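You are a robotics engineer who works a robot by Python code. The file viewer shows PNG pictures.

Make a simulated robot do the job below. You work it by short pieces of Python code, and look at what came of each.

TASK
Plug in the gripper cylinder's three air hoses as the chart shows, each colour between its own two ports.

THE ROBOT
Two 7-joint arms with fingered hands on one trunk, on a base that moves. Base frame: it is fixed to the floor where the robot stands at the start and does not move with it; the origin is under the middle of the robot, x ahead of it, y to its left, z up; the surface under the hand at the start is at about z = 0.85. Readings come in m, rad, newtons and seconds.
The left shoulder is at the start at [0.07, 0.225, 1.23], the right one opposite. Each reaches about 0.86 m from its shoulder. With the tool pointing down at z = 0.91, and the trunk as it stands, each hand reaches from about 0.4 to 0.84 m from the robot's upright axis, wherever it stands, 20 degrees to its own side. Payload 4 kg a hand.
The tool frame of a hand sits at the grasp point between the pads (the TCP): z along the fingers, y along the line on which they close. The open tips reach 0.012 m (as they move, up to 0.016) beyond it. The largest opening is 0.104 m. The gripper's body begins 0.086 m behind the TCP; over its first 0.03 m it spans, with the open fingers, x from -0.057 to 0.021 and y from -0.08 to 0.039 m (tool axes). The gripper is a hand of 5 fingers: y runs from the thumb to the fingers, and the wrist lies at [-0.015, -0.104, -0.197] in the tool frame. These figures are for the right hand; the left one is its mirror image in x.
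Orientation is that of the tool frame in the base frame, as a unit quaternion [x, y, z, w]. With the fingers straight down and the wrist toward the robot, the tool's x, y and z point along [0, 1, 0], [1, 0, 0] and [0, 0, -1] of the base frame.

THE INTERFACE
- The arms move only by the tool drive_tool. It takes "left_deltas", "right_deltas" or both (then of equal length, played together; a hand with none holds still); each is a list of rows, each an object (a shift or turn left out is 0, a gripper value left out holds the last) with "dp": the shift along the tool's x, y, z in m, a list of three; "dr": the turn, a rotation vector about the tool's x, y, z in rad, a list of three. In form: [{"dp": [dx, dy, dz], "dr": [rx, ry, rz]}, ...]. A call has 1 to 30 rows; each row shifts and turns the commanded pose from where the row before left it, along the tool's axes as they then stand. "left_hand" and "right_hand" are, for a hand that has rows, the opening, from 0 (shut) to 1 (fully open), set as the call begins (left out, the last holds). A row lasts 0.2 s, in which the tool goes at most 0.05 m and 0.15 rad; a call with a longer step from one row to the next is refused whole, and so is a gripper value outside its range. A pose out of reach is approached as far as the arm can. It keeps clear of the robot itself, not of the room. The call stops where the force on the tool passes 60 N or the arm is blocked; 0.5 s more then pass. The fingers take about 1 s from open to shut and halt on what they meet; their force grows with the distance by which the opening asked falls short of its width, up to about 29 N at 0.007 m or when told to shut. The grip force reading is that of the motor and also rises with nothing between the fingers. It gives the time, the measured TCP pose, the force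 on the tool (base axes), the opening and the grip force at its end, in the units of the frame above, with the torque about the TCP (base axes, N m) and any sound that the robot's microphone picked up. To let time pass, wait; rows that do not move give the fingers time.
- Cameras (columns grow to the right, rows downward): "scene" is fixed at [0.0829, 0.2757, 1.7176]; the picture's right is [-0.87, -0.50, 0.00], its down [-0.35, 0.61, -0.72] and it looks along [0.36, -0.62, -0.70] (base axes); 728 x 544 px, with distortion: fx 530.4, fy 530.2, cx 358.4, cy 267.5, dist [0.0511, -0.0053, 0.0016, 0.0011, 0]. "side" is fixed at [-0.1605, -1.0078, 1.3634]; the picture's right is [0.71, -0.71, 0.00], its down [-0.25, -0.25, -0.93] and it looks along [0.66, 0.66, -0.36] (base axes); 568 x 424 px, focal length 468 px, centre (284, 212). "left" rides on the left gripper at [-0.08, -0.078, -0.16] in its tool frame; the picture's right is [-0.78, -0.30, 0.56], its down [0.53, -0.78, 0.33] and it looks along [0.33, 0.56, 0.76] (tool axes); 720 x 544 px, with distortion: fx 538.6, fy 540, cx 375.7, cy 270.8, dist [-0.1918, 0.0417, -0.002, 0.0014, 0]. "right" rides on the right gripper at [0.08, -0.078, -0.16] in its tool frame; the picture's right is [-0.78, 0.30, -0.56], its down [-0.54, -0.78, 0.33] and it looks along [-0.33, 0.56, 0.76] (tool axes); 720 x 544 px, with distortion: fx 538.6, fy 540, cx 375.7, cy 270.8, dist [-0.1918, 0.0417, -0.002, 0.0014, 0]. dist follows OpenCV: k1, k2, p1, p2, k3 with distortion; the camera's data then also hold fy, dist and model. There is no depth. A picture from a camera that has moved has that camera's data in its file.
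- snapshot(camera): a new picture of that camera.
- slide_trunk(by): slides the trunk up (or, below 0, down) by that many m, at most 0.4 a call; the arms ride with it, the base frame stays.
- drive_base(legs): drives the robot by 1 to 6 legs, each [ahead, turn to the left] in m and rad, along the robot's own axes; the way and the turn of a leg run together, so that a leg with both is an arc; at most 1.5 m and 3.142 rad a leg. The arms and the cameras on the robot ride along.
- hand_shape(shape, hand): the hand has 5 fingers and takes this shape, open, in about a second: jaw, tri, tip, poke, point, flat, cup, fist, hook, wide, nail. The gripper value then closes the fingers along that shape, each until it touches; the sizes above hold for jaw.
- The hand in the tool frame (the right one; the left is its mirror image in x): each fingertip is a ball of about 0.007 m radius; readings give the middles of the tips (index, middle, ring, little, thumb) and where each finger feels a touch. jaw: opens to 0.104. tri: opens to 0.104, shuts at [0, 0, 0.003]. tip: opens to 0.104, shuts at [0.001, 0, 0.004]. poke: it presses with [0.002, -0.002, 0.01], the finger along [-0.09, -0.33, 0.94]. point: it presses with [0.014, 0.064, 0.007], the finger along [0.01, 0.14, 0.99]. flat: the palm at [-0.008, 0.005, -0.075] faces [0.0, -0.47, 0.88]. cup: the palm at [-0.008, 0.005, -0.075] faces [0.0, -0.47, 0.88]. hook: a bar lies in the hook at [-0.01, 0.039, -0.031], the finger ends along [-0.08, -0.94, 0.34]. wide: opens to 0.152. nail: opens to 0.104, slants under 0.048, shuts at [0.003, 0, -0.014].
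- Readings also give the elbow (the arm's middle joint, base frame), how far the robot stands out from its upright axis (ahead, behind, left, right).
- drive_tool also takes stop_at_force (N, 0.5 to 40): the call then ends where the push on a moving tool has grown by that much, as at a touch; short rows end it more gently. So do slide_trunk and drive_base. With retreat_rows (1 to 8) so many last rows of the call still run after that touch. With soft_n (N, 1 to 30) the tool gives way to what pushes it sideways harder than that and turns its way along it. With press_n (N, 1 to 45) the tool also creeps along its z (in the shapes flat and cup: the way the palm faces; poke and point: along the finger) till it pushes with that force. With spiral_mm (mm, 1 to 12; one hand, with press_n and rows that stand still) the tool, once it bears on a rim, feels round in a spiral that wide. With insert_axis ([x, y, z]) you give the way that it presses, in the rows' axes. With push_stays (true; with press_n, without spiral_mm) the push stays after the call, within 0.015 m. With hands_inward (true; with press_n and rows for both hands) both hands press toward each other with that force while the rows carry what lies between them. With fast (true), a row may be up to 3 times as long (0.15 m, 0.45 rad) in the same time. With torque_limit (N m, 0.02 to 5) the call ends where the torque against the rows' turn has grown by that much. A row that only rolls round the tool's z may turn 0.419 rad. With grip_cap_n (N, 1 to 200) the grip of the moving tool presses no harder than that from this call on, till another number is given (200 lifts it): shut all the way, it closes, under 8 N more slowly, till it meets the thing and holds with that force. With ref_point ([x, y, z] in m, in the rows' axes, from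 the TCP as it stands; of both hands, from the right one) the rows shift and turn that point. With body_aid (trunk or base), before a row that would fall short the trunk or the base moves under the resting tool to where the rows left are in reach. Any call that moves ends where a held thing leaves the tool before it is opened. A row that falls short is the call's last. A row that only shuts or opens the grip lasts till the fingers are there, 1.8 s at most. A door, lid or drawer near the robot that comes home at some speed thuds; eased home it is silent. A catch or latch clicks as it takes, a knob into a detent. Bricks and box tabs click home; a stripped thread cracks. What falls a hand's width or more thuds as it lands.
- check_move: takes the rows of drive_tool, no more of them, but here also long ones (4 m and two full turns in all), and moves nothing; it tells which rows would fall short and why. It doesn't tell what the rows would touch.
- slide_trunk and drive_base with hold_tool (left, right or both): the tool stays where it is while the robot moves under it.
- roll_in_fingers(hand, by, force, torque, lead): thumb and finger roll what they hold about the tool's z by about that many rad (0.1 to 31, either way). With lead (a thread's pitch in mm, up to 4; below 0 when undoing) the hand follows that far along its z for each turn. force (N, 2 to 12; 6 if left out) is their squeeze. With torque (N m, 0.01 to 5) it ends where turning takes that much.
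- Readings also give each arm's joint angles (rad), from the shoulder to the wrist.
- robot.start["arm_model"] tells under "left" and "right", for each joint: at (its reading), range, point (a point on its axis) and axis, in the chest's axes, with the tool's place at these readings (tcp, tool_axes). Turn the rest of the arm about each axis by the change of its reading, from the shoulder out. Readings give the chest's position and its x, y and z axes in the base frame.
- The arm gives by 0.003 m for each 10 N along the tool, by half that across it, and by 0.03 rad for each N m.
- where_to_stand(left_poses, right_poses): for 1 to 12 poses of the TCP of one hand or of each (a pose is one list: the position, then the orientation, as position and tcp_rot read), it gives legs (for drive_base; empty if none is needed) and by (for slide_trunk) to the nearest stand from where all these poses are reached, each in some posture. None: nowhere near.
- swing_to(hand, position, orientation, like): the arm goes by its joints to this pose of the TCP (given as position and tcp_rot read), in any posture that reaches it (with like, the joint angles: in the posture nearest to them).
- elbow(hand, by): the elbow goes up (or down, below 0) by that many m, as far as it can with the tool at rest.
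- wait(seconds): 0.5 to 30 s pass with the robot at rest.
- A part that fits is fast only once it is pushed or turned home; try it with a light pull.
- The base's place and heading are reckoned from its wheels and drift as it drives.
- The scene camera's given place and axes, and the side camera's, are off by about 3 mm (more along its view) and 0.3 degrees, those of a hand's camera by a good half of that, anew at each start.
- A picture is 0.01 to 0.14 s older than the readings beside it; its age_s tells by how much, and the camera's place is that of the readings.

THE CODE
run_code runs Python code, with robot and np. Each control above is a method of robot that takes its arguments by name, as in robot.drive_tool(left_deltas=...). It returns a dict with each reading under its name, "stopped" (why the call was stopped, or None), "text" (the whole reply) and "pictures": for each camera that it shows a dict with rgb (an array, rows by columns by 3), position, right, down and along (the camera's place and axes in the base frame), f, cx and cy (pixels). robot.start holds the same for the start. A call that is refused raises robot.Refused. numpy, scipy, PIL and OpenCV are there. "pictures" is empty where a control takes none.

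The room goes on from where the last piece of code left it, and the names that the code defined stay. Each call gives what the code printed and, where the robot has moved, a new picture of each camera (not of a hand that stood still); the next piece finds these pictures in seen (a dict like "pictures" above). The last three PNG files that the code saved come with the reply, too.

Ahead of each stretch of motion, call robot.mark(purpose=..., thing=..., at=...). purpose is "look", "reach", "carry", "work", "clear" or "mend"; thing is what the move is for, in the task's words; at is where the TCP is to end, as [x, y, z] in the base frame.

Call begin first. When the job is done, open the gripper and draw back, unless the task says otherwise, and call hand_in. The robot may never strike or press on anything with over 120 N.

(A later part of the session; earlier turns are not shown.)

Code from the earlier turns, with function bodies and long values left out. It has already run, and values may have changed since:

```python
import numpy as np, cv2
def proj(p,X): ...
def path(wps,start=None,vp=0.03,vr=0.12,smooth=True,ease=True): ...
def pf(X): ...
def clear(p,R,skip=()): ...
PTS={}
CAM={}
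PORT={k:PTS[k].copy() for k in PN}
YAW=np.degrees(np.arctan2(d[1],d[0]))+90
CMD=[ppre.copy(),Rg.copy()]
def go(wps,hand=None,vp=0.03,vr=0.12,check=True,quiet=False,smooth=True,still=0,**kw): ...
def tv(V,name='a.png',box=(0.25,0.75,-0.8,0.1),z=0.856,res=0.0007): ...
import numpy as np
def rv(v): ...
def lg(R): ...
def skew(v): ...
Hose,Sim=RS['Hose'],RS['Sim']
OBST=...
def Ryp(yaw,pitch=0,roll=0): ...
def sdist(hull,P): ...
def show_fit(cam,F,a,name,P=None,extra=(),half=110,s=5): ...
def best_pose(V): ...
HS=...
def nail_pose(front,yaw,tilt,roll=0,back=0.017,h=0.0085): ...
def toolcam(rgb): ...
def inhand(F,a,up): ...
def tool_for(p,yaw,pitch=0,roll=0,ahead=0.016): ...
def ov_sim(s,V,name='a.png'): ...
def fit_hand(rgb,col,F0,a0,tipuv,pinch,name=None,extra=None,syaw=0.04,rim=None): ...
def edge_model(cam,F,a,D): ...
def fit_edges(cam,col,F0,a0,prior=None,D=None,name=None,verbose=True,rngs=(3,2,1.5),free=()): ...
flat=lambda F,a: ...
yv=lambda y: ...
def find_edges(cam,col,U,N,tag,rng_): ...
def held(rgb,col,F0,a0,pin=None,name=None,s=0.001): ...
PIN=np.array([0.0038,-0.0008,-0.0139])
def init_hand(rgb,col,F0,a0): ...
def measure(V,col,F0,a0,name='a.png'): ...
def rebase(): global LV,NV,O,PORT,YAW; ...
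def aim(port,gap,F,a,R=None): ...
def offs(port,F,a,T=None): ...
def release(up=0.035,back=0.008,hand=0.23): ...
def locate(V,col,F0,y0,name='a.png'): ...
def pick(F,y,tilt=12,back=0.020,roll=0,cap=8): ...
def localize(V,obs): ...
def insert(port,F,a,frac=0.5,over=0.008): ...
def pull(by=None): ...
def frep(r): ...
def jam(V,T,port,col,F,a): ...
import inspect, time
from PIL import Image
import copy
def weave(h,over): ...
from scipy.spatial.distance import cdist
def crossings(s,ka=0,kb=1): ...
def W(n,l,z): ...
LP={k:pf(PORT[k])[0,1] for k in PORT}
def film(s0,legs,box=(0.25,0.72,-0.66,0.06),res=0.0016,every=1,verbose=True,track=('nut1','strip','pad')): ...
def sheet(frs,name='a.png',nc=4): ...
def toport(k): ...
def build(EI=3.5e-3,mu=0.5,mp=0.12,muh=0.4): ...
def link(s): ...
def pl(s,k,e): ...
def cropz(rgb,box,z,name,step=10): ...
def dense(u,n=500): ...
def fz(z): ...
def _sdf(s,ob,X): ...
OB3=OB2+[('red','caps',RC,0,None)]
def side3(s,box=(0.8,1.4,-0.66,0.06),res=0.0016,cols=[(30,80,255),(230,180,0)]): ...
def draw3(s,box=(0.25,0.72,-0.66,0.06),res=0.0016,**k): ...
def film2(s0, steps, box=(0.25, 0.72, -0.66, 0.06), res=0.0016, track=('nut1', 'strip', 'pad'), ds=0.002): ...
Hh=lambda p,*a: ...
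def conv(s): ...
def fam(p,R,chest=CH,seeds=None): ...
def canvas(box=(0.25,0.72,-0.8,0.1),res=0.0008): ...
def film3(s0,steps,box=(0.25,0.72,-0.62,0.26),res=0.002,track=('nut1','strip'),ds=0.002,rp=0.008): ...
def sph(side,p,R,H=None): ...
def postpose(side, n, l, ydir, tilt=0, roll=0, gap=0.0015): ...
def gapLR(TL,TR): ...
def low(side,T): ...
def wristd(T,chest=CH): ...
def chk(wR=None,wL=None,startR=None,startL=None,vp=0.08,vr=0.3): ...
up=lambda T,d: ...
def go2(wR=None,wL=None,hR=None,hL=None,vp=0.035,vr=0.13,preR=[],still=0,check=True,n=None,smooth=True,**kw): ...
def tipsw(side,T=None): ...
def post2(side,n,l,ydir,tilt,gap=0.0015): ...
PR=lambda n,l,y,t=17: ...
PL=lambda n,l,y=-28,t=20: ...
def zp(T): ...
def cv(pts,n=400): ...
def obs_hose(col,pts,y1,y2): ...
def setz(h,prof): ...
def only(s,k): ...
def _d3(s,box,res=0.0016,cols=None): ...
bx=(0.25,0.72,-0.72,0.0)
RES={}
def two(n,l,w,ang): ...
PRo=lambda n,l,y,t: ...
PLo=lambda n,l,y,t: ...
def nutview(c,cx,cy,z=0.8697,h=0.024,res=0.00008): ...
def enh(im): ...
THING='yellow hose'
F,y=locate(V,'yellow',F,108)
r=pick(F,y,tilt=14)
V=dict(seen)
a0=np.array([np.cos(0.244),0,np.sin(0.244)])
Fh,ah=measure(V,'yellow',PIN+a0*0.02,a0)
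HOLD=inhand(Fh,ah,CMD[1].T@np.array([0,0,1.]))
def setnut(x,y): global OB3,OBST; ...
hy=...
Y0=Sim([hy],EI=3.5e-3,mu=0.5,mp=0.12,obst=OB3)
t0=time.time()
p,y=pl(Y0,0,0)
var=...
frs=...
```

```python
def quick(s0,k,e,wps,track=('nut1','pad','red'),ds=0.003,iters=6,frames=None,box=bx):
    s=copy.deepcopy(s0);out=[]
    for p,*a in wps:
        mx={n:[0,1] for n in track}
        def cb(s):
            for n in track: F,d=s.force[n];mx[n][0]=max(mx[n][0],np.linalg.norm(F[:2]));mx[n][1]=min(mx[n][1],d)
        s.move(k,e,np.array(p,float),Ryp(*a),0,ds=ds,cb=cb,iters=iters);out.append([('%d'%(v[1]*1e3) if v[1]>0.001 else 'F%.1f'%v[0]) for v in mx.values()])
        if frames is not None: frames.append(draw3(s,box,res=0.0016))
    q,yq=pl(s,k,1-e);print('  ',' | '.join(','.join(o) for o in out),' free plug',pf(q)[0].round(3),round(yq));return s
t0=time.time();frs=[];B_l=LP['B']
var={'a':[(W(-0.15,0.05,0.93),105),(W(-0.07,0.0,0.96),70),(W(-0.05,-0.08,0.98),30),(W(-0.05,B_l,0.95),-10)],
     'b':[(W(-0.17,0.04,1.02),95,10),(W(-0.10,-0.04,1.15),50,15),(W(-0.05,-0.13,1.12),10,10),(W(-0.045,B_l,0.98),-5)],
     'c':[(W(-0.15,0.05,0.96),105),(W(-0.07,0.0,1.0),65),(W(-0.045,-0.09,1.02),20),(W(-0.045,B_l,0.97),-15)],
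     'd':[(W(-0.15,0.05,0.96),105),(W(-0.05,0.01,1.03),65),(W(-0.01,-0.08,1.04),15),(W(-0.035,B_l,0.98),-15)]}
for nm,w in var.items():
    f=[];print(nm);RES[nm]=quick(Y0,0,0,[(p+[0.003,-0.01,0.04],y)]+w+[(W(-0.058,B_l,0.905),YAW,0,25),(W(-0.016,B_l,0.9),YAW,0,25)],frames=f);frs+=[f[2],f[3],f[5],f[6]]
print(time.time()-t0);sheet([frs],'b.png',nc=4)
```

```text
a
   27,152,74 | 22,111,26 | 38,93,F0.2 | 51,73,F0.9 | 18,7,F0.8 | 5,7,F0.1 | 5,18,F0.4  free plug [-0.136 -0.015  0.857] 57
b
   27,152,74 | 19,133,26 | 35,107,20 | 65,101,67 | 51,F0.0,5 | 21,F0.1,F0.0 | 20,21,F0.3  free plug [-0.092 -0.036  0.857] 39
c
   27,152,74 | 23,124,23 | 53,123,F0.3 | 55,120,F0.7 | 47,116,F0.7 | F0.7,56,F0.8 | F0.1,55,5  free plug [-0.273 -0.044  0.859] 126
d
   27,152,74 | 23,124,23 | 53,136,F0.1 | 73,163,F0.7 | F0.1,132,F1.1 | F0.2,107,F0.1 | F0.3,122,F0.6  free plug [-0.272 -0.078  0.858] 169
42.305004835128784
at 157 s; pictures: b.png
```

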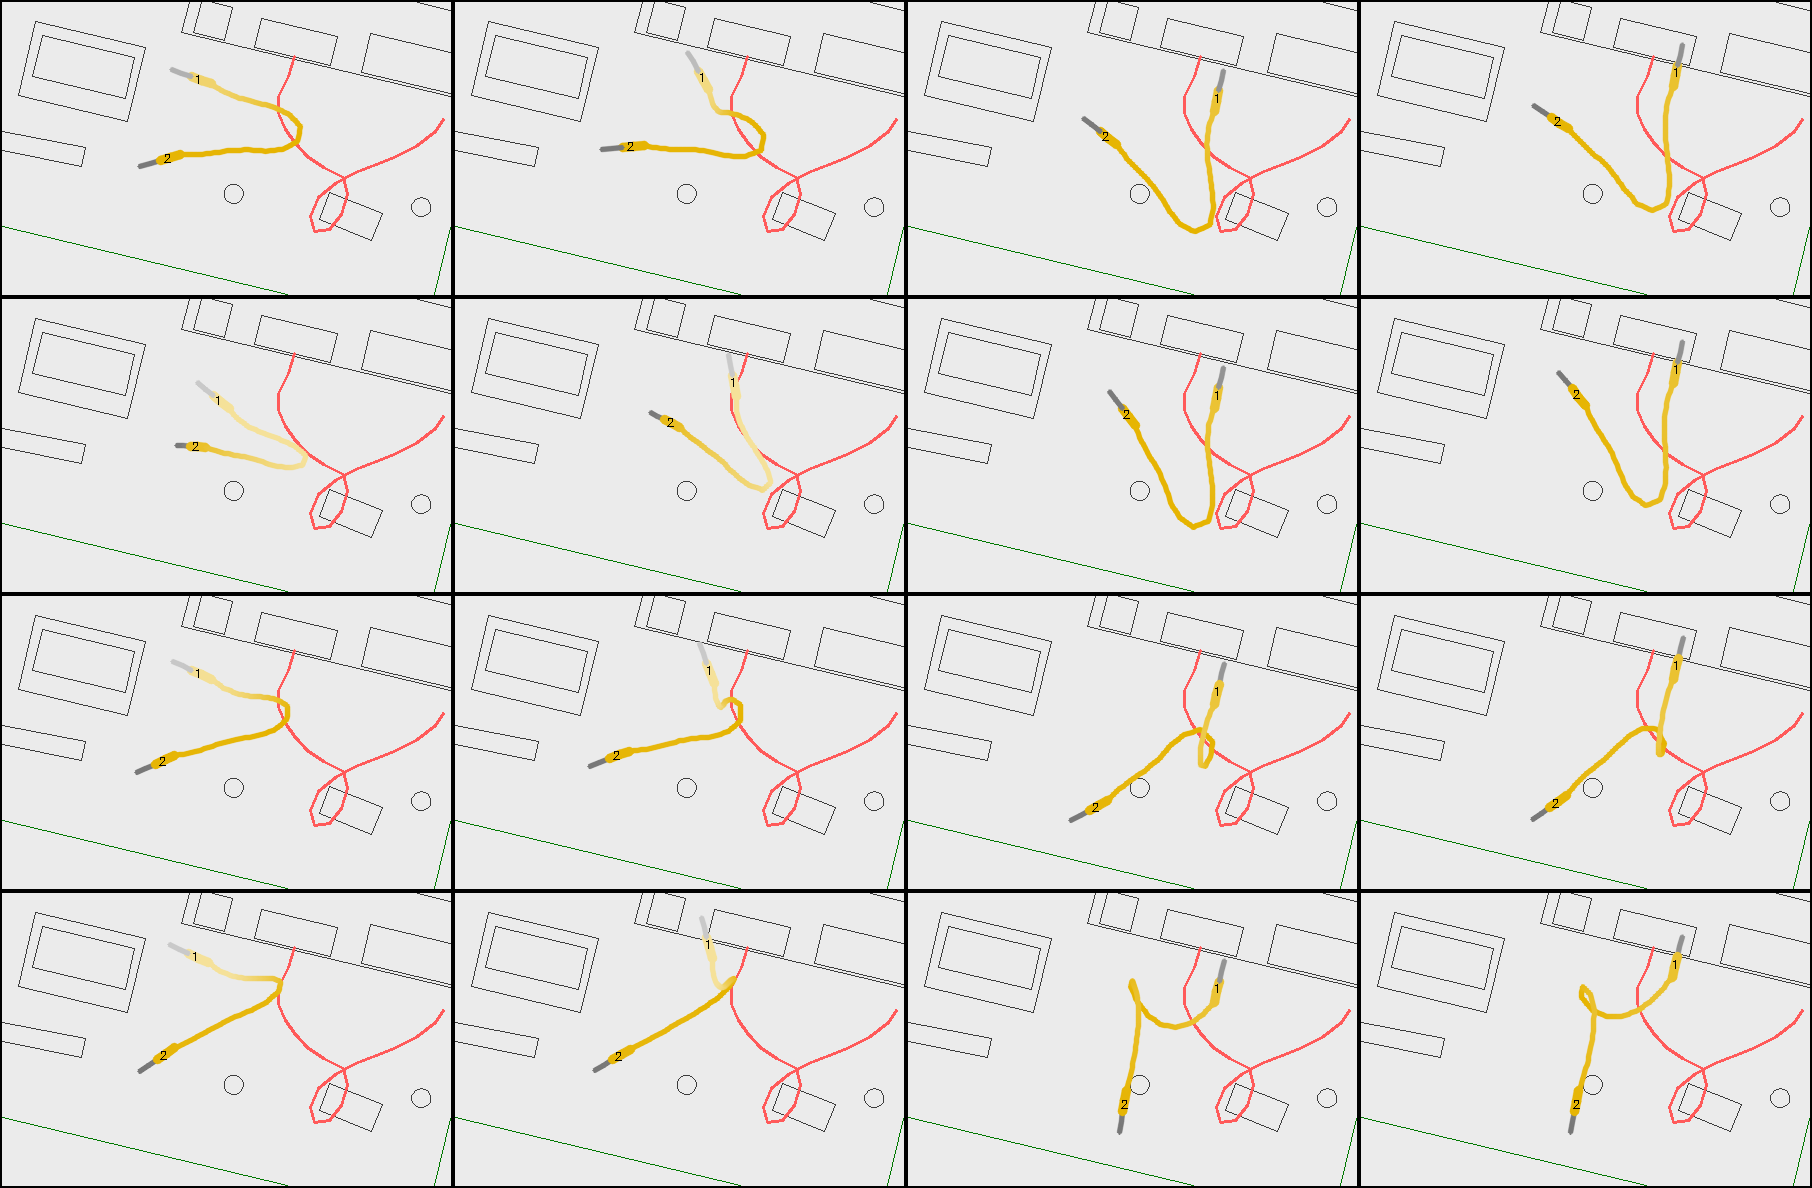

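```python
w=[(p+[0.003,-0.01,0.04],y),(W(-0.175,0.04,1.02),95,10),(W(-0.11,-0.03,1.14),48,15),(W(-0.05,-0.115,1.125),5,12),(W(-0.045,-0.165,0.99),-6,0,10),(W(-0.058,B_l,0.905),YAW,0,25),(W(-0.016,B_l,0.9),YAW,0,25)]
f=[];sy=quick(Y0,0,0,w,frames=f);sheet([f[2:]],'b.png',nc=3)
wps=[tool_for(*x) for x in w[:4]];wps[0]=(CMD[0]+[0.003,-0.01,0.04],CMD[1])
ps=path(wps,start=CMD,vp=0.025,vr=0.1);print(len(ps),[clear(*T,skip=('table',))[0] for T in ps[::2]])
robot.mark(purpose='carry',thing=THING,at=[float(x) for x in tool_for(*w[-1])[0]])
r=go(wps,vp=0.025,vr=0.1,grip_cap_n=16)
```

```text
27,152,74 | 19,133,29 | 30,105,24 | 60,115,82 | 44,16,16 | 12,12,F0.0 | 11,27,F0.3  free plug [-0.103 -0.028  0.857] 44
25 [('jaw', (0.054, 6)), ('jaw', (0.042, 6)), ('jaw', (0.029, 6)), ('jaw', (0.047, 5)), ('jaw', (0.076, 5)), ('card', (0.105, 6)), ('card', (0.111, 6)), ('card', (0.122, 5)), ('card', (0.138, 1)), ('card', (0.148, 0)), ('card', (0.148, 2)), ('card', (0.144, 2)), ('card', (0.145, 2))]
stopped None t 162.1
  right_position [0.59, -0.4319, 1.1082]
  right_tcp_rot [0.975, 0.038, 0.218, -0.012]
  right_contact_force [0.0, 0.0, -0.7]
  right_torque [0.0, 0.0, -0.01]
  right_opening 0.0096
  right_gripper_force 7.5
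  right_joint angles [2.21, 1.025, -1.937, 1.677, -2.0, 1.696, -0.995]
  right_elbow [0.2255, -0.4969, 1.2278]
  chest position [0.0006, -0.0001, 1.1208]
  tips [0.0026, 0.0109, -0.0146] [0.0026, -0.0123, -0.0163]
  > right_touch: [[0.0036, 0.0073, -0.0141], -, -, -, [0.0034, -0.0079, -0.0156]]
  > right joints allow a turn about the tool's z of: [4.363, -1.571]
  cmd [ 0.589  -0.4316  1.1098] read-cmd mm [ 1.  -0.3 -1.6] rot [ 2.8 -1.1  4.4]
at 162 s; pictures: scene, right, side, b.png
```

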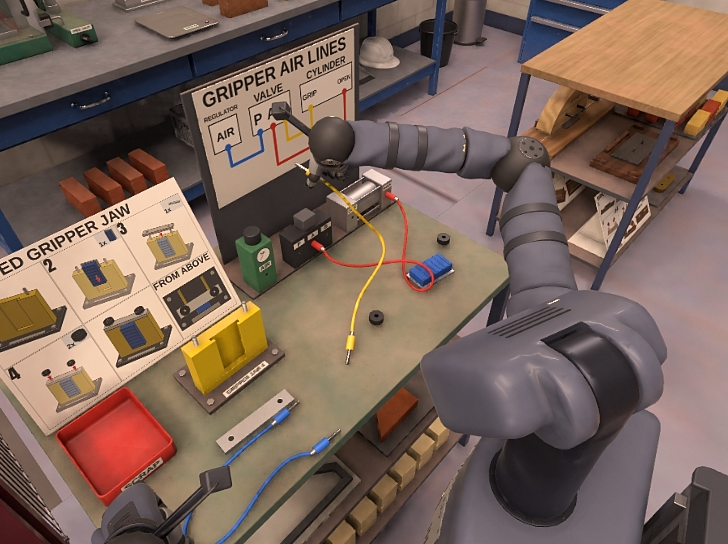

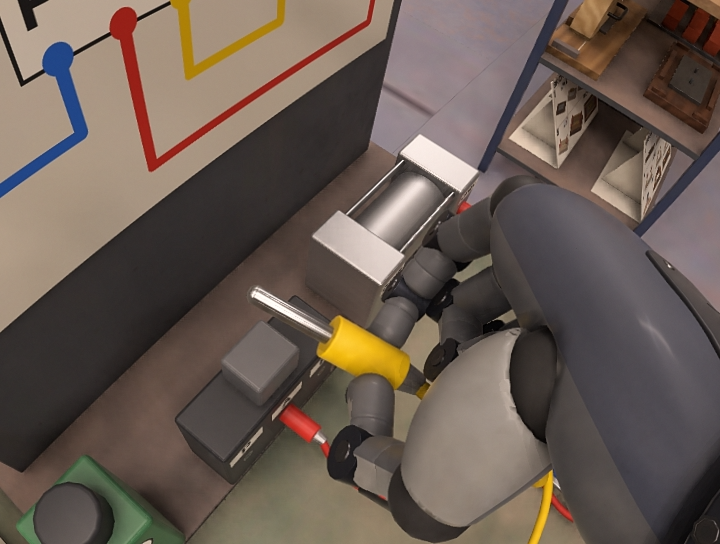

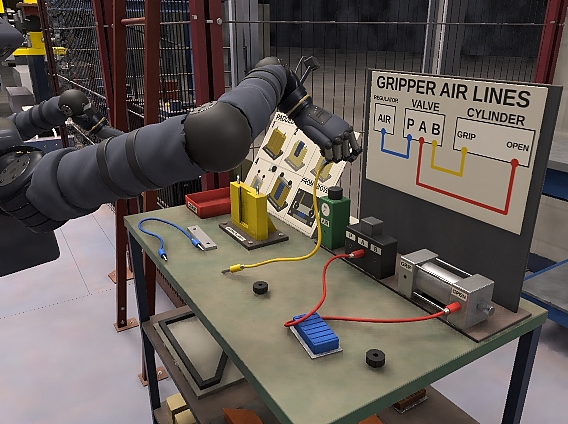

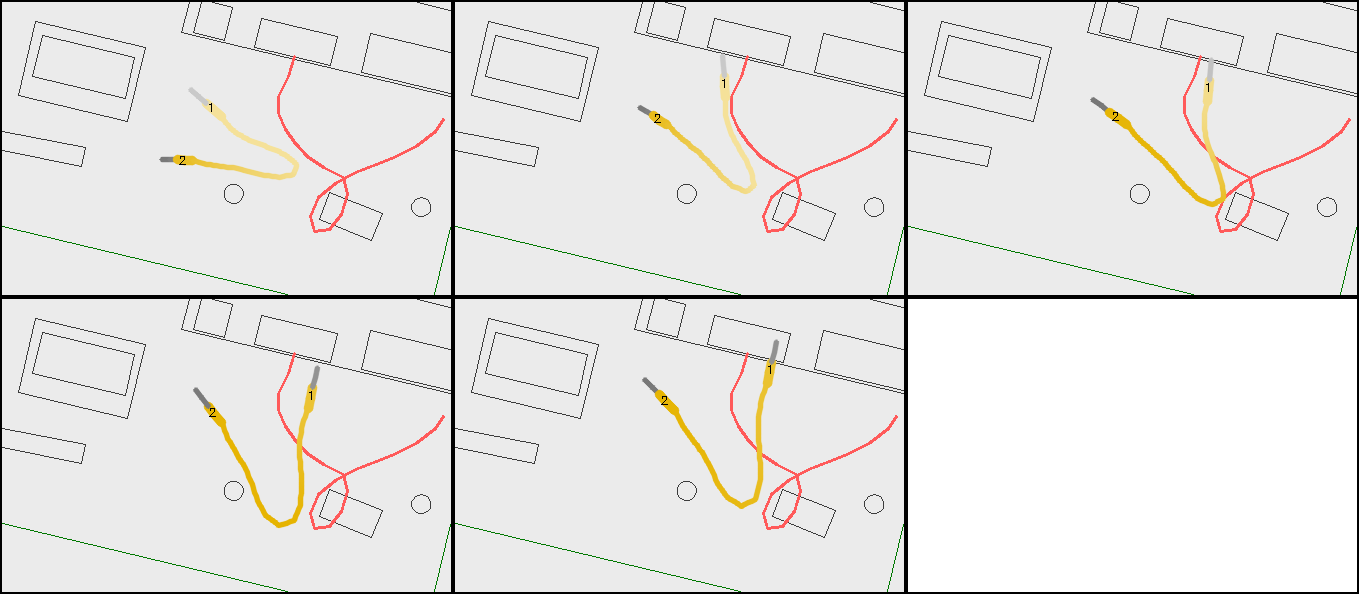

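```python
V=dict(seen);VY2=V;Fh2,ah2=measure(V,'yellow',Fh,ah);T=best_pose(V)
Fw=T[0]+T[1]@Fh2;aw=T[1]@ah2;print(Fw,aw,np.degrees(np.arcsin(aw[2])))
t0=time.time();SS=[]
for EI in [3e-4,8e-4,1.6e-3]:
    s=copy.deepcopy(Y0);s.EI=EI;ww=w[:3]+[(Fw-aw*0.016,np.degrees(np.arctan2(aw[1],aw[0])),np.degrees(np.arcsin(aw[2])))]
    SS.append(quick(s,0,0,ww))
def ovs(SS,V,name,boxes=[('scene',(270,140,450,380),4),('side',(200,140,400,320),4)],cols=[(0,255,0),(0,255,255),(255,0,255),(255,255,255)]):
    out=[]
    for k,box,z in boxes:
        x0,y0,x1,y1=box;im=cv2.resize(V[k]['rgb'][y0:y1,x0:x1],None,fx=z,fy=z,interpolation=cv2.INTER_CUBIC)
        for s,c in zip(SS,cols):
            for h in s.h:
                U=np.round((proj(CAM[k],h.geo()[0])-[x0,y0]+.5)*z).astype(np.int32);cv2.polylines(im,[U],False,c,1,cv2.LINE_AA)
        out.append(im)
    H=max(i.shape[0] for i in out);Image.fromarray(np.hstack([np.pad(i,((0,H-i.shape[0]),(0,0),(0,0))) for i in out])).save(name)
ovs(SS,V,'b.png');print(time.time()-t0)
```

```text
F [ 0.0229 -0.0002 -0.0106] tip [ 0.0495  0.0004 -0.0062] pinch [ 0.0042 -0.0006 -0.0136] tilt 9.4 yaw 1.2
F [ 0.0226 -0.0003 -0.0108] tip [ 0.0494 -0.0008 -0.0085] pinch [ 0.0037  0.0001 -0.0124] tilt 4.8 yaw -1.2
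   res {np.str_('bs'): (-0.11, 17), np.str_('fr'): (-0.05, 4), np.str_('ps'): (0.58, 13), np.str_('rr'): (0.01, 10)} cost 24.6 {}
origin 209 250
F [ 0.0229 -0.0001 -0.0105] tip [ 0.0494  0.0005 -0.006 ] pinch [ 0.0041 -0.0005 -0.0136] tilt 9.5 yaw 1.3
[ 0.606  -0.431   1.1273] [0.9612 0.0523 0.2708] 15.714554662014146
   28,154,76 | 26,151,72 | 25,152,68 | 57,159,40  free plug [-0.267  0.036  0.857] 125
   28,154,76 | 25,147,62 | 25,147,60 | 47,134,22  free plug [-0.25   0.016  0.859] 121
   28,153,75 | 22,141,55 | 24,137,48 | 40,108,28  free plug [-0.237  0.003  0.866] 115
24.228118896484375
at 162 s; pictures: a.png, b.png
```

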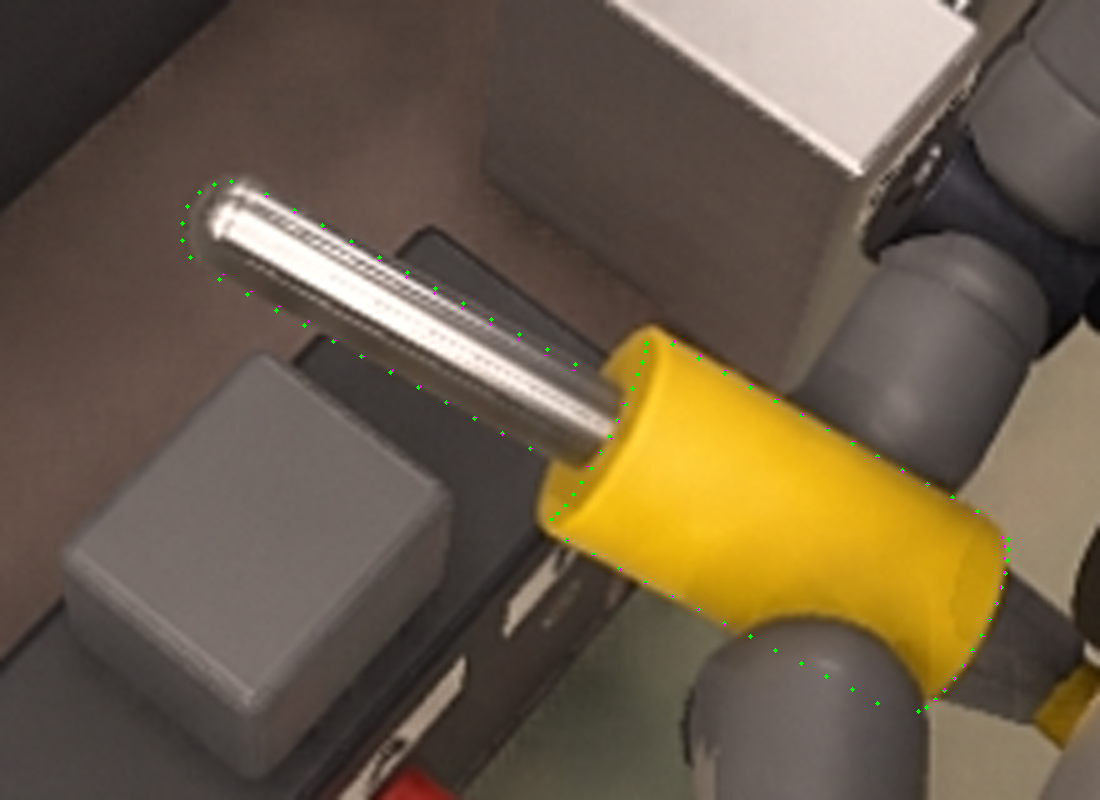

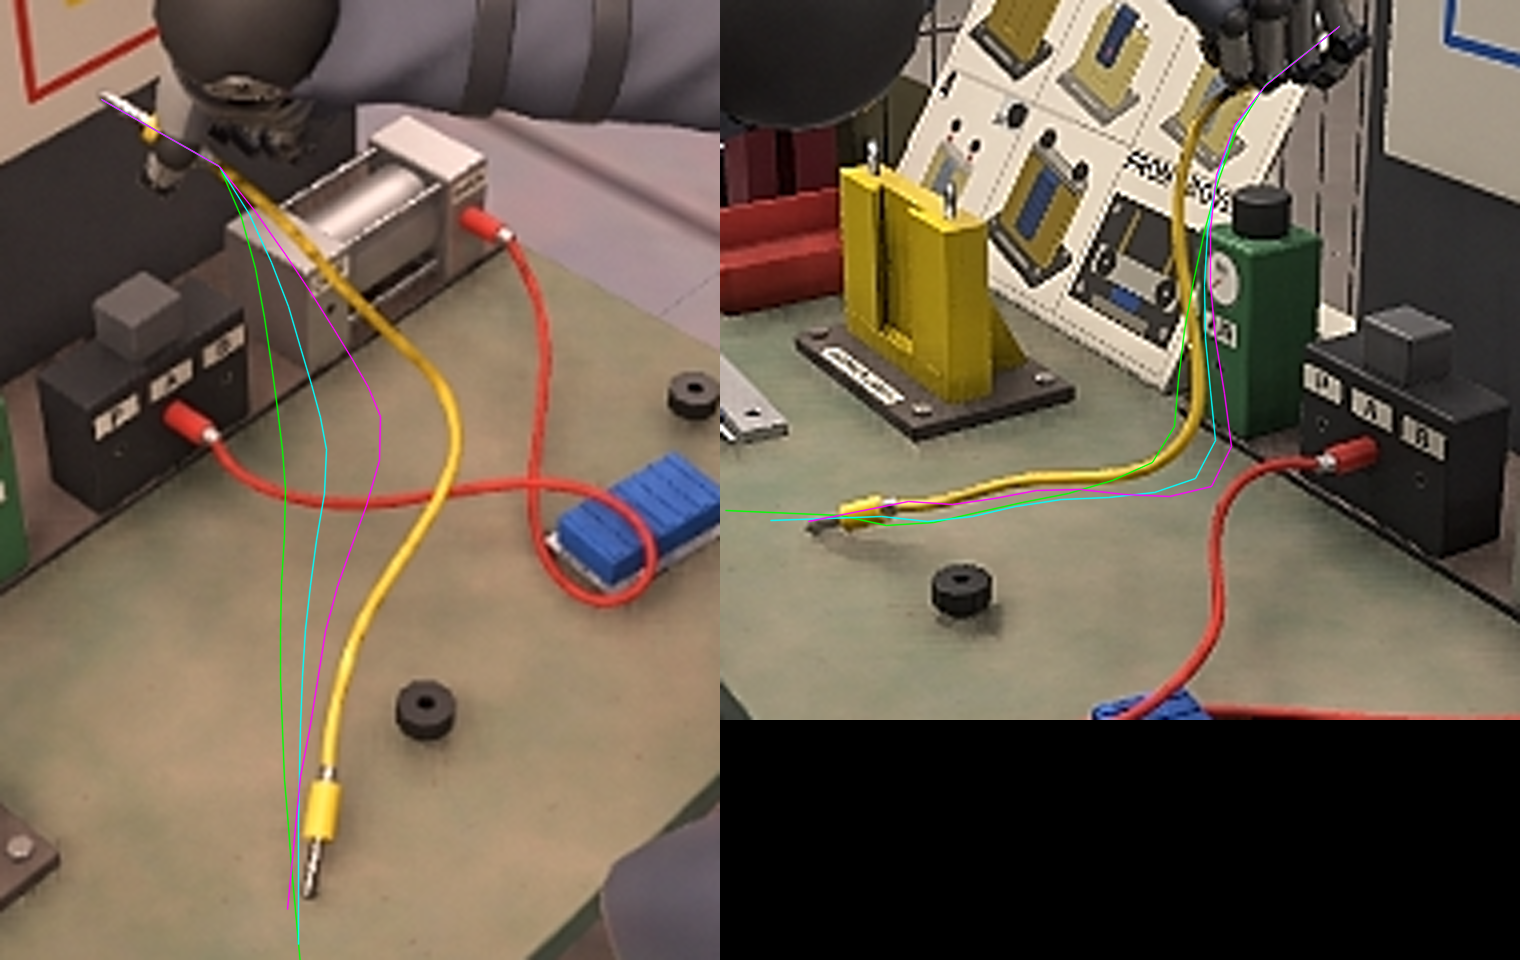

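```python
us=np.array([(225,172),(290,228),(350,295),(420,358),(452,415),(445,485),(405,555),(360,625),(335,700),(329,770),(310,895)])/4+[270,140]-.5
ud=(np.array([(1245,93),(1205,112),(1182,170),(1182,250),(1195,340),(1195,420),(1160,462),(1100,474),(1020,480),(950,499),(895,507),(812,528)])-[720,0])/4+[200,140]-.5
def curve_err(s,obs):
    N=s.h[0].geo()[0];t=np.linspace(0,len(N)-1,400);X=np.array([np.interp(t,np.arange(len(N)),N[:,j]) for j in range(3)]).T
    e=[]
    for k,u in obs.items():
        U=proj(CAM[k],X);e+=list(cdist(u[:-1],U).min(1))+[np.linalg.norm(U[-1]-u[-1])]
    return float(np.sqrt(np.mean(np.square(e))))
ww=w[:3]+[(Fw-aw*0.016,np.degrees(np.arctan2(aw[1],aw[0])),np.degrees(np.arcsin(aw[2])))]
ww=[(x[0],x[1],(x[2]+3 if 0<i<3 else x[2]) if len(x)>2 else 0) for i,x in enumerate(ww)]
FIT={};t0=time.time()
def tryp(EI,mp,kf,GJ=0.8,mu=0.5):
    s=copy.deepcopy(Y0);s.EI=EI;s.mp=mp;s.GJ=GJ;s.mu=mu;s.h[0].rest=rv(lg(s.h[0].rest)*kf);s.obst=[]
    for p_,*a in ww: s.move(0,0,np.array(p_,float),Ryp(*a),0,ds=0.005,iters=5)
    s.settle(8);e=curve_err(s,{'scene':us,'side':ud});FIT[(EI,mp,kf,GJ,mu)]=(e,s);print((EI,mp,kf,GJ,mu),round(e,1))
for EI,mp,kf,GJ in [(2.3e-3,.12,1,.8),(3.5e-3,.25,1,.8),(3.5e-3,.12,.7,.8),(3.5e-3,.12,.5,.8),(5e-3,.12,.5,.8),(3.5e-3,.12,1,.3),(5e-3,.3,1,.3),(5e-3,.25,.7,.8),(3.5e-3,.2,.7,.4),(6e-3,.4,1,.8),(3.5e-3,.2,1,.15)]: tryp(EI,mp,kf,GJ)
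best=sorted(FIT.items(),key=lambda kv:kv[1][0])[:3];print([b[0] for b in best],time.time()-t0);ovs([b[1][1] for b in best],V,'b.png')
```

```text
(0.0023, 0.12, 1, 0.8, 0.5) 6.6
(0.0035, 0.25, 1, 0.8, 0.5) 5.4
(0.0035, 0.12, 0.7, 0.8, 0.5) 4.9
(0.0035, 0.12, 0.5, 0.8, 0.5) 10.6
(0.005, 0.12, 0.5, 0.8, 0.5) 17.2
(0.0035, 0.12, 1, 0.3, 0.5) 26.7
(0.005, 0.3, 1, 0.3, 0.5) 15.6
(0.005, 0.25, 0.7, 0.8, 0.5) 6.3
(0.0035, 0.2, 0.7, 0.4, 0.5) 5.2
(0.006, 0.4, 1, 0.8, 0.5) 11.9
(0.0035, 0.2, 1, 0.15, 0.5) 8.1
[(0.0035, 0.12, 0.7, 0.8, 0.5), (0.0035, 0.2, 0.7, 0.4, 0.5), (0.0035, 0.25, 1, 0.8, 0.5)] 25.227375507354736
at 162 s; pictures: b.png
```

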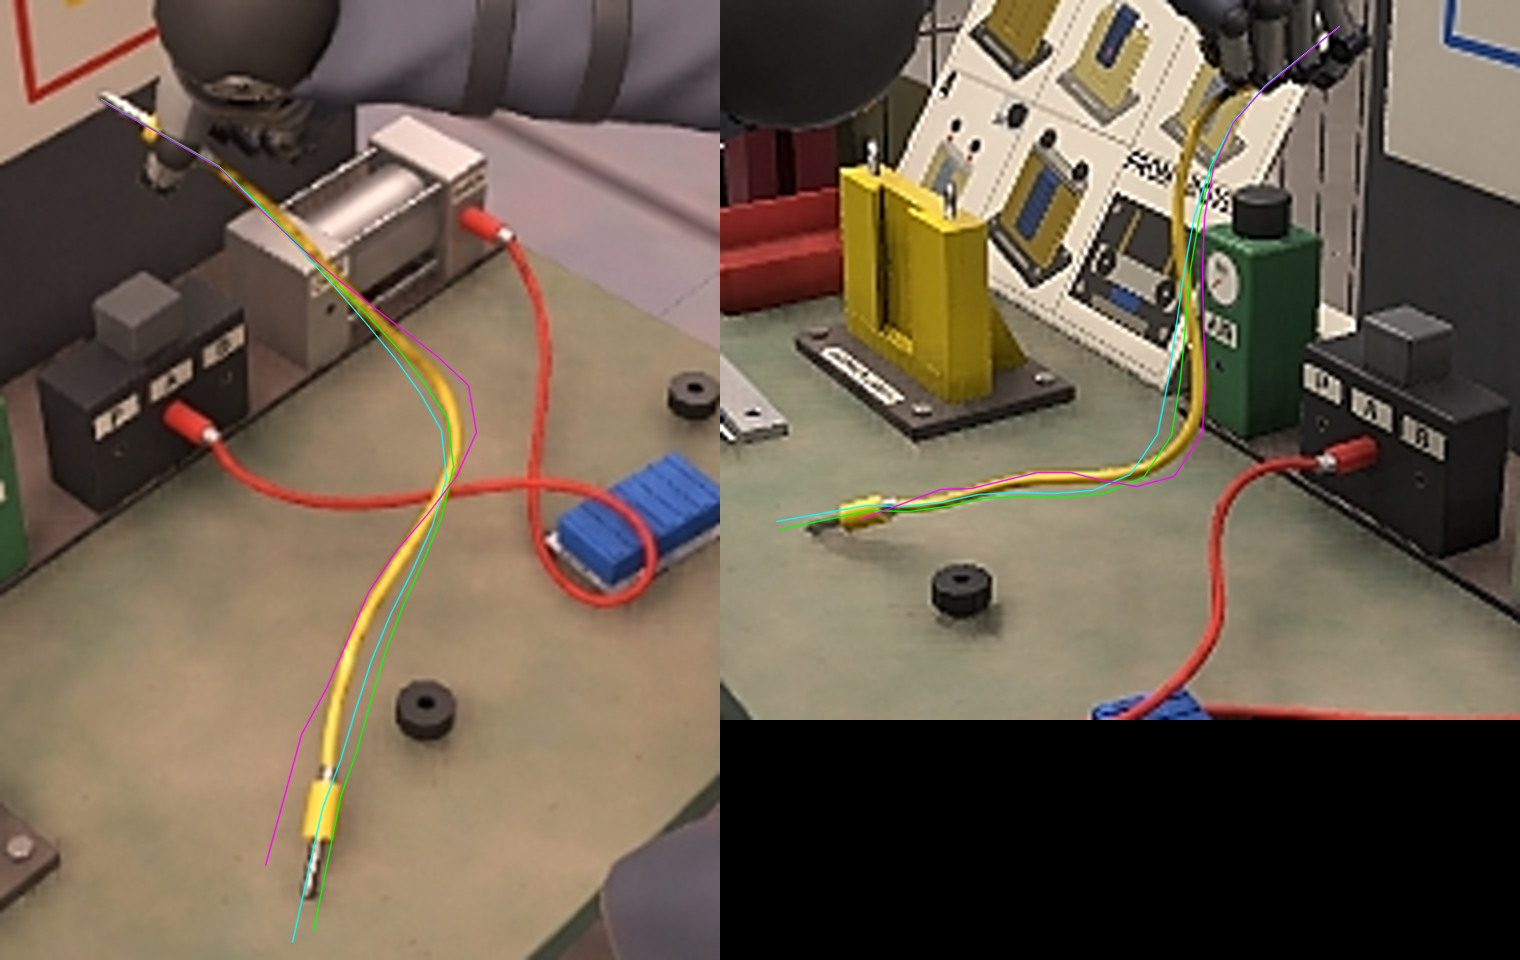

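```python
tryp(3.5e-3,.2,.85,.8)
ENS=[]
for key in [(3.5e-3,.12,.7,.8,.5),(3.5e-3,.2,.85,.8,.5),(3.5e-3,.25,1,.8,.5)]:
    s=FIT[key][1];s.obst=list(OB3);ENS.append(s)
end=[(W(-0.058,B_l,0.905),YAW,0,25),(W(-0.016,B_l,0.9),YAW,0,25)]
var={'direct':[(W(-0.045,-0.165,0.99),-6,0,10)],
     'right':[(W(-0.03,-0.22,1.13),-15,10),(W(-0.04,-0.22,1.0),-15,0,10)],
     'up':[(W(-0.02,-0.15,1.21),-15,15),(W(-0.04,-0.17,1.0),-15,0,10)]}
t0=time.time();frs=[]
for nm,w2 in var.items():
    print(nm)
    for s in ENS:
        f=[];quick(s,0,0,w2+end,frames=f,ds=0.004);frs+=[f[-2]]
print(time.time()-t0);sheet([frs],'b.png',nc=3)
```

```text
(0.0035, 0.2, 0.85, 0.8, 0.5) 3.1
direct
   F0.1,26,25 | F0.1,17,F0.0 | F0.1,21,F0.1  free plug [-0.207  0.007  0.859] 65
   F0.1,12,6 | F0.2,8,F0.1 | F0.2,12,F0.3  free plug [-0.177 -0.012  0.856] 64
   6,5,F0.2 | F0.2,F0.2,F0.7 | F0.2,F0.0,F0.3  free plug [-0.193 -0.02   0.856] 76
right
   25,75,53 | 7,F0.0,7 | F0.3,F0.1,F1.0 | F0.3,F0.1,F0.2  free plug [-0.185 -0.023  0.856] 60
   31,75,50 | 25,F0.0,2 | 3,F0.1,F0.2 | 2,F0.1,F0.2  free plug [-0.171 -0.033  0.856] 61
   40,81,46 | 52,F0.0,F0.0 | 33,F0.0,F0.0 | 31,F0.1,F0.2  free plug [-0.136 -0.055  0.856] 56
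up
   30,100,65 | 23,32,26 | F0.3,29,F0.0 | F0.3,31,F0.2  free plug [-0.149  0.     0.856] 48
   34,95,61 | 38,21,21 | 2,13,F0.0 | 1,20,F0.3  free plug [-0.132 -0.023  0.856] 47
   42,94,56 | 54,37,44 | 20,14,F0.0 | 19,18,F0.3  free plug [-0.086 -0.063  0.856] 33
39.32106900215149
at 162 s; pictures: b.png
```

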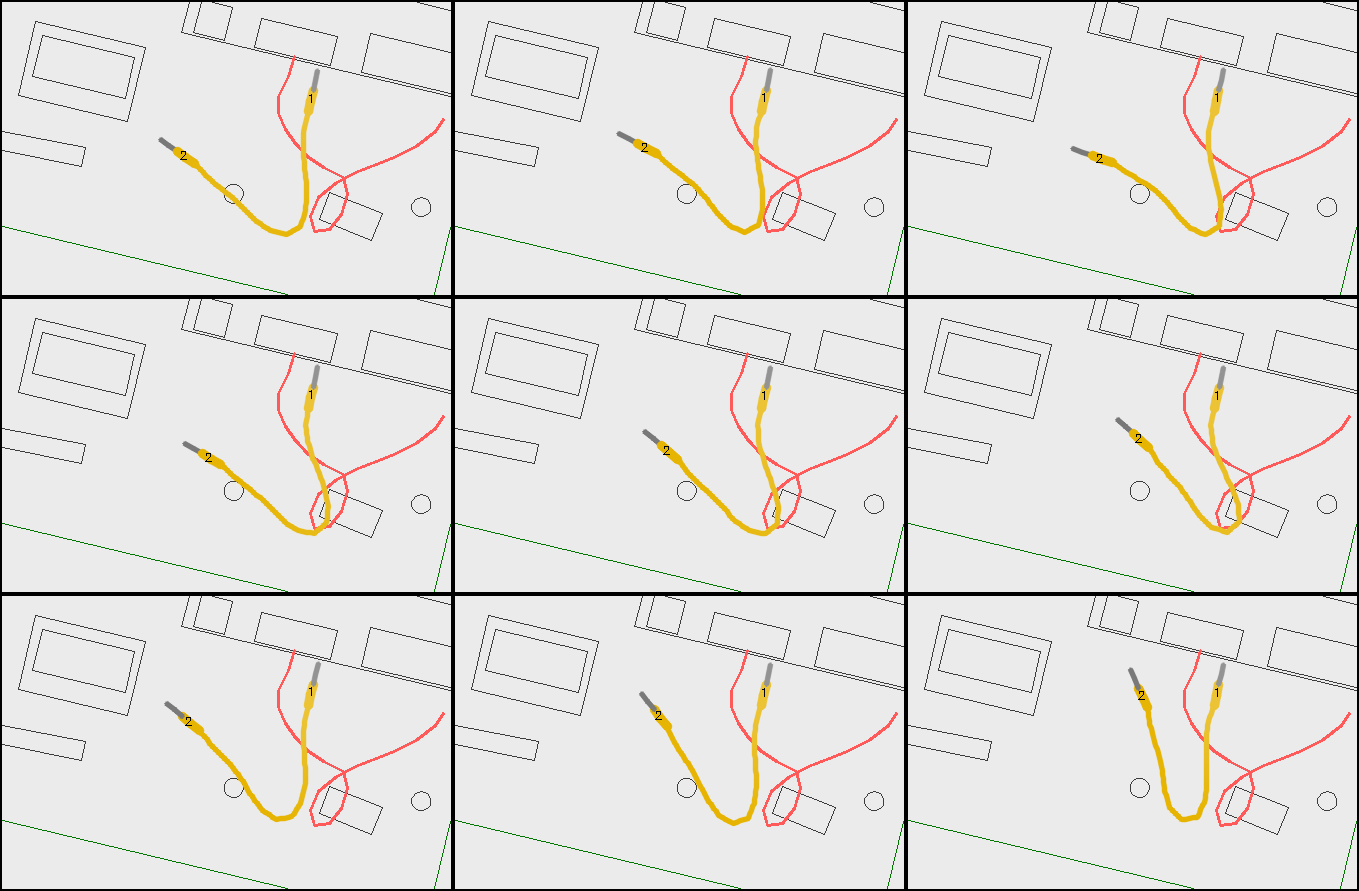

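```python
G_l=LP['GRIP'];endG=[(W(-0.058,G_l,0.905),YAW),(W(-0.016,G_l,0.9),YAW)]
var={'upright':[(W(-0.01,-0.2,1.21),-15,15),(W(-0.035,-0.19,1.0),-12,0,10)]+end,
     'upright2':[(W(0.0,-0.19,1.24),-15,15),(W(-0.03,-0.19,1.0),-5,0,10)]+end,
     'grip':[(W(-0.03,-0.22,1.13),-15,10),(W(-0.04,-0.26,1.0),-18,0)]+endG}
t0=time.time();frs=[]
for nm,w2 in var.items():
    print(nm)
    for s in ENS:
        f=[];quick(s,0,0,w2,frames=f,ds=0.004);frs+=[f[-2]]
print(time.time()-t0);sheet([frs],'b.png',nc=3)
```

```text
upright
   29,99,47 | 46,13,13 | F0.0,8,F0.0 | F0.1,32,F0.2  free plug [-0.117 -0.01   0.856] 37
   34,94,35 | 62,8,18 | 17,F0.0,F0.0 | 15,25,F0.3  free plug [-0.093 -0.047  0.856] 31
   42,93,F0.0 | 77,37,F0.0 | 24,9,F0.0 | 23,31,F0.3  free plug [-0.051 -0.096  0.856] 13
upright2
   30,99,17 | 70,13,12 | F0.0,8,F0.0 | F0.1,48,F0.2  free plug [-0.071 -0.037  0.856] 17
   34,95,F0.0 | 81,13,F0.0 | 15,3,F0.0 | 13,42,F0.2  free plug [-0.051 -0.081  0.856] 8
   42,93,F0.0 | 88,31,F0.1 | 24,6,F0.0 | 21,34,F0.3  free plug [-0.048 -0.112  0.856] 4
grip
   25,75,53 | 11,F0.1,3 | F0.0,F0.1,F0.2 | F0.0,F0.1,F1.1  free plug [-0.198 -0.064  0.857] 66
   31,75,50 | 28,F0.1,F0.0 | 16,F0.1,F0.1 | 12,F0.2,F1.5  free plug [-0.179 -0.073  0.856] 66
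   40,81,46 | 54,F0.0,F0.1 | 41,F0.1,F0.1 | 37,F1.1,F2.1  free plug [-0.158 -0.084  0.856] 48
44.65141987800598
at 162 s; pictures: b.png
```

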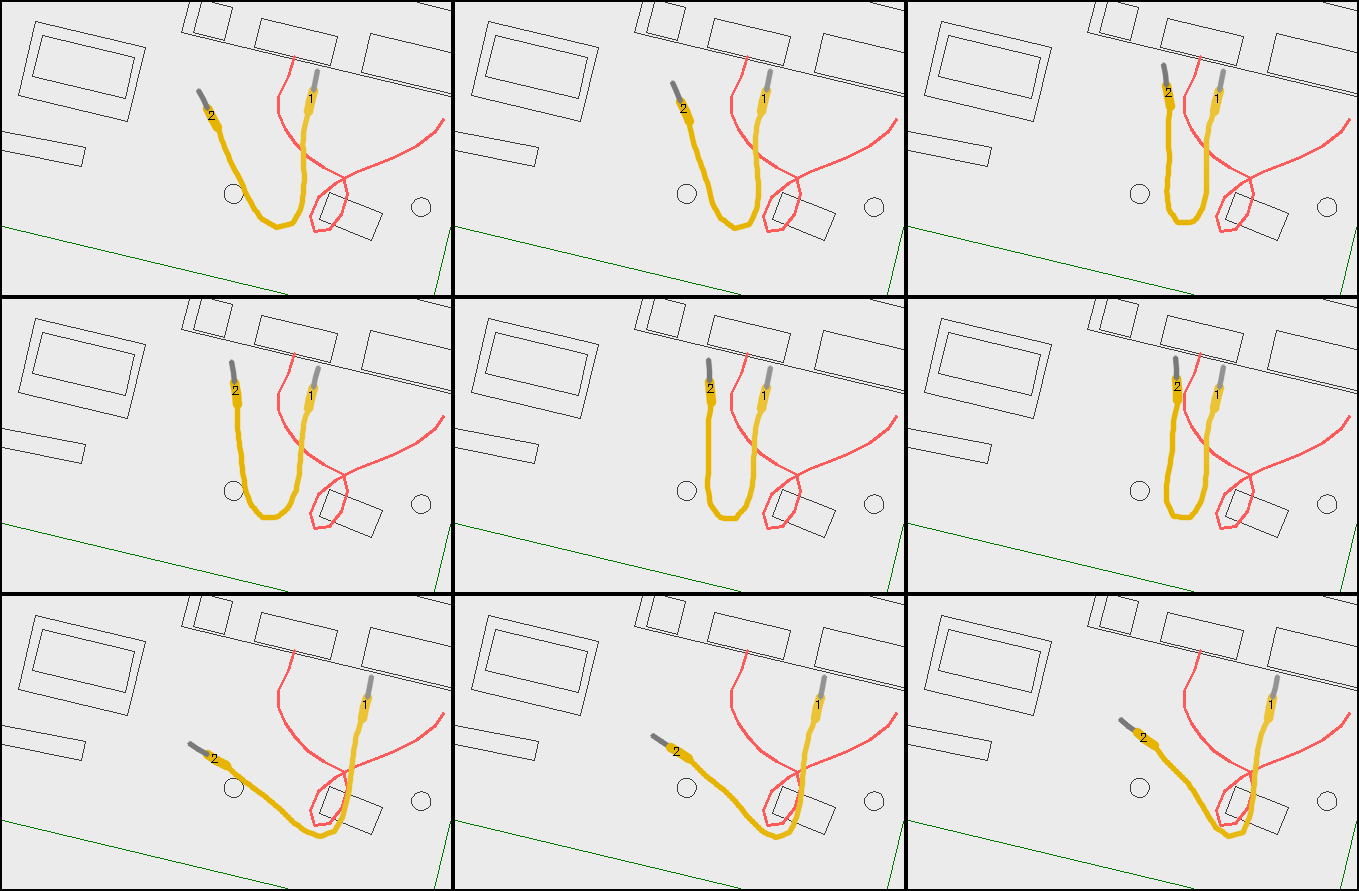

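```python
HOLD=inhand(Fh2,ah2,HOLD[1][:,2])
w2=[(W(-0.014,-0.205,1.205),-15,15),(W(-0.025,-0.2,1.1),-14,7,4),(W(-0.04,-0.193,1.0),-12,0,10)]
wps=[tool_for(*x) for x in w2];ps=path(wps,start=CMD,vp=0.025,vr=0.1,smooth=False);print(len(ps),[clear(*T,skip=('table',))[0] for T in ps[::2]])
robot.mark(purpose='carry',thing=THING,at=[float(x) for x in tool_for(*end[-1])[0]])
r=go(wps,vp=0.025,vr=0.1,smooth=False)
```

```text
15 [('card', (0.151, 2)), ('board', (0.137, 13)), ('board', (0.121, 13)), ('board', (0.105, 13)), ('board', (0.095, 13)), ('board', (0.092, 13)), ('sol', (0.078, 0)), ('sol', (0.058, 0))]
stopped None t 165.7
  right_position [0.577, -0.5065, 0.9841]
  right_tcp_rot [0.987, -0.099, 0.091, -0.084]
  right_contact_force [-0.3, 0.1, -0.7]
  right_torque [0.0, -0.01, -0.01]
  right_opening 0.0096
  right_gripper_force 7.5
  right_joint angles [2.005, 1.035, -2.0, 1.368, -1.827, 1.651, -1.049]
  right_elbow [0.2396, -0.5005, 1.1903]
  chest position [0.0002, 0.0, 1.1207]
  tips [0.0026, 0.0109, -0.0146] [0.0019, -0.0131, -0.0168]
  > right_touch: [[0.0034, 0.0069, -0.0134], -, -, -, [0.0028, -0.0083, -0.0147]]
  > right joints allow a turn about the tool's z of: [1.047, -1.745]
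  cmd [ 0.5777 -0.5061  0.986 ] read-cmd mm [-0.7 -0.4 -1.9] rot [8.1 1.5 3.3]
at 166 s; pictures: scene, right, side
```

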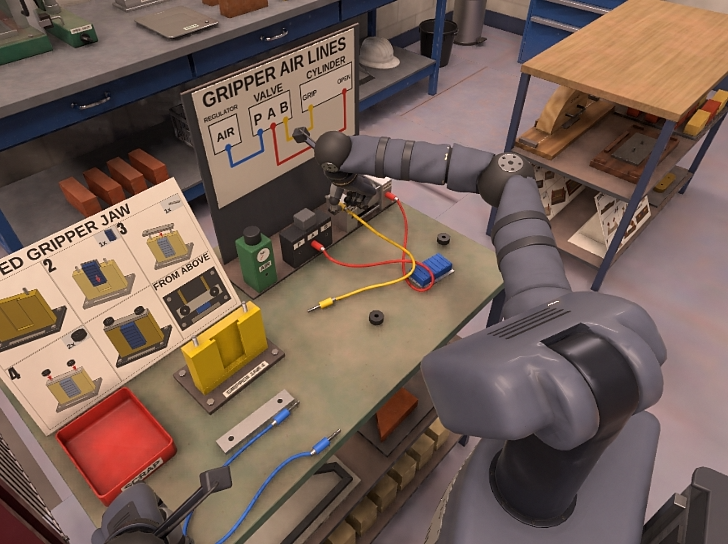

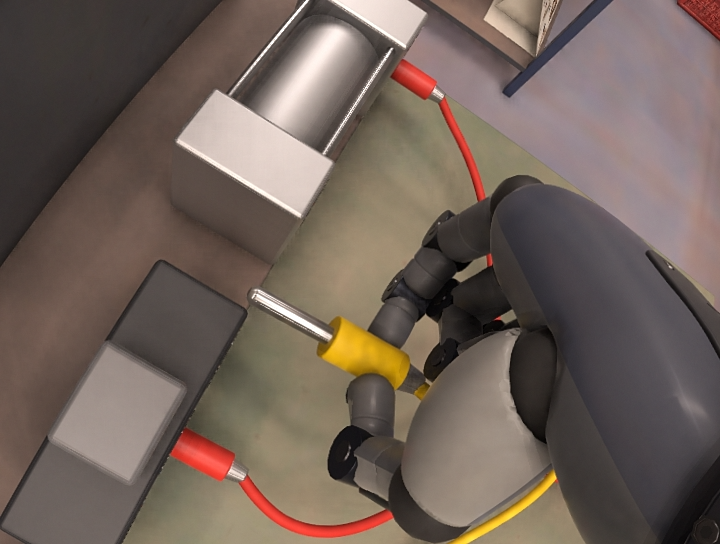

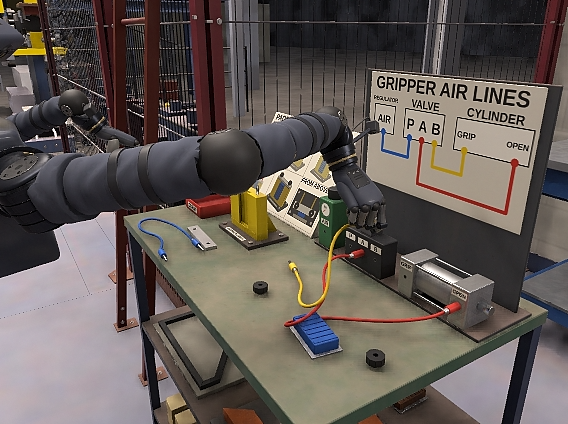

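```python
V=dict(seen);VY3=V;Fh3,ah3=measure(V,'yellow',Fh2,ah2);print(list(PTS))
SS=[quick(s,0,0,w2,ds=0.004) for s in ENS];ovs(SS,V,'b.png',boxes=[('scene',(290,170,470,340),4),('side',(230,200,420,370),4)])
HOLD=inhand(Fh3,ah3,HOLD[1][:,2])
for s in SS: quick(s,0,0,[(W(-0.068,B_l,0.915),YAW,0,25),(W(-0.054,B_l,0.9),YAW,0,25),(W(-0.016,B_l,0.9),YAW,0,25)],ds=0.004)
def redgap(T,port='A'):
    A,r_=sph('right',*T,H=HS);a=pf(A);q=pf(PORT[port])[0]
    d=np.hypot(np.hypot(a[:,1]-q[1],a[:,2]-q[2]),np.maximum(0,np.maximum(a[:,0],-0.028-a[:,0])))-r_-0.0073;return round(float(d.min()),4),int(d.argmin())
for roll in [20,25,30]:
    Th=tool_for(W(-0.016,B_l,0.9),YAW,0,roll);print(roll,redgap(Th),clear(*Th))
```

```text
F [ 0.0233 -0.0012 -0.0127] tip [ 0.0502 -0.0022 -0.0118] pinch [ 0.0043 -0.0005 -0.0134] tilt 2.0 yaw -2.2
F [ 0.0232 -0.0011 -0.0125] tip [ 0.0501 -0.0021 -0.0115] pinch [ 0.0042 -0.0003 -0.0132] tilt 2.1 yaw -2.2
   res {np.str_('bs'): (0.01, 20), np.str_('fr'): (0.02, 15), np.str_('ps'): (0.04, 20), np.str_('rr'): (0.03, 12)} cost 4.8 {}
origin 210 251
F [ 0.0233 -0.0012 -0.0127] tip [ 0.0502 -0.0023 -0.0118] pinch [ 0.0043 -0.0005 -0.0134] tilt 2.0 yaw -2.2
['A', 'AIR', 'B', 'GRIP', 'OPEN', 'P', 'R1b', 'R1f', 'R1t', 'R2b', 'R2f', 'R2t', 'nut1', 'nut2', 'pl0', 'pl1', 'R1nb', 'R1nf', 'R1nt', 'R2qf', 'R2qt']
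   29,99,49 | 65,60,35 | 42,9,11  free plug [-0.133 -0.037  0.856] 50
   34,94,38 | 80,71,29 | 59,4,15  free plug [-0.116 -0.062  0.857] 45
   42,93,4 | 107,102,F0.0 | 75,31,1  free plug [-0.079 -0.106  0.86 ] 25
   F0.1,5,4 | F0.1,26,F0.2 | F0.1,27,F0.2  free plug [-0.124 -0.009  0.856] 40
   15,F0.0,F0.0 | 12,23,F0.2 | 15,23,F0.3  free plug [-0.099 -0.044  0.856] 33
   24,9,F0.0 | 21,36,F0.3 | 25,31,F0.3  free plug [-0.051 -0.093  0.856] 13
20 (0.006, 2) [('valve', (0.01, 3)), ('sol', (0.012, 3)), ('cyl', (0.017, 6))]
25 (0.0096, 2) [('valve', (0.011, 3)), ('sol', (0.013, 3)), ('cyl', (0.016, 7))]
30 (0.0115, 0) [('cyl', (0.011, 7)), ('valve', (0.012, 3)), ('sol', (0.015, 3))]
at 166 s; pictures: a.png, b.png
```

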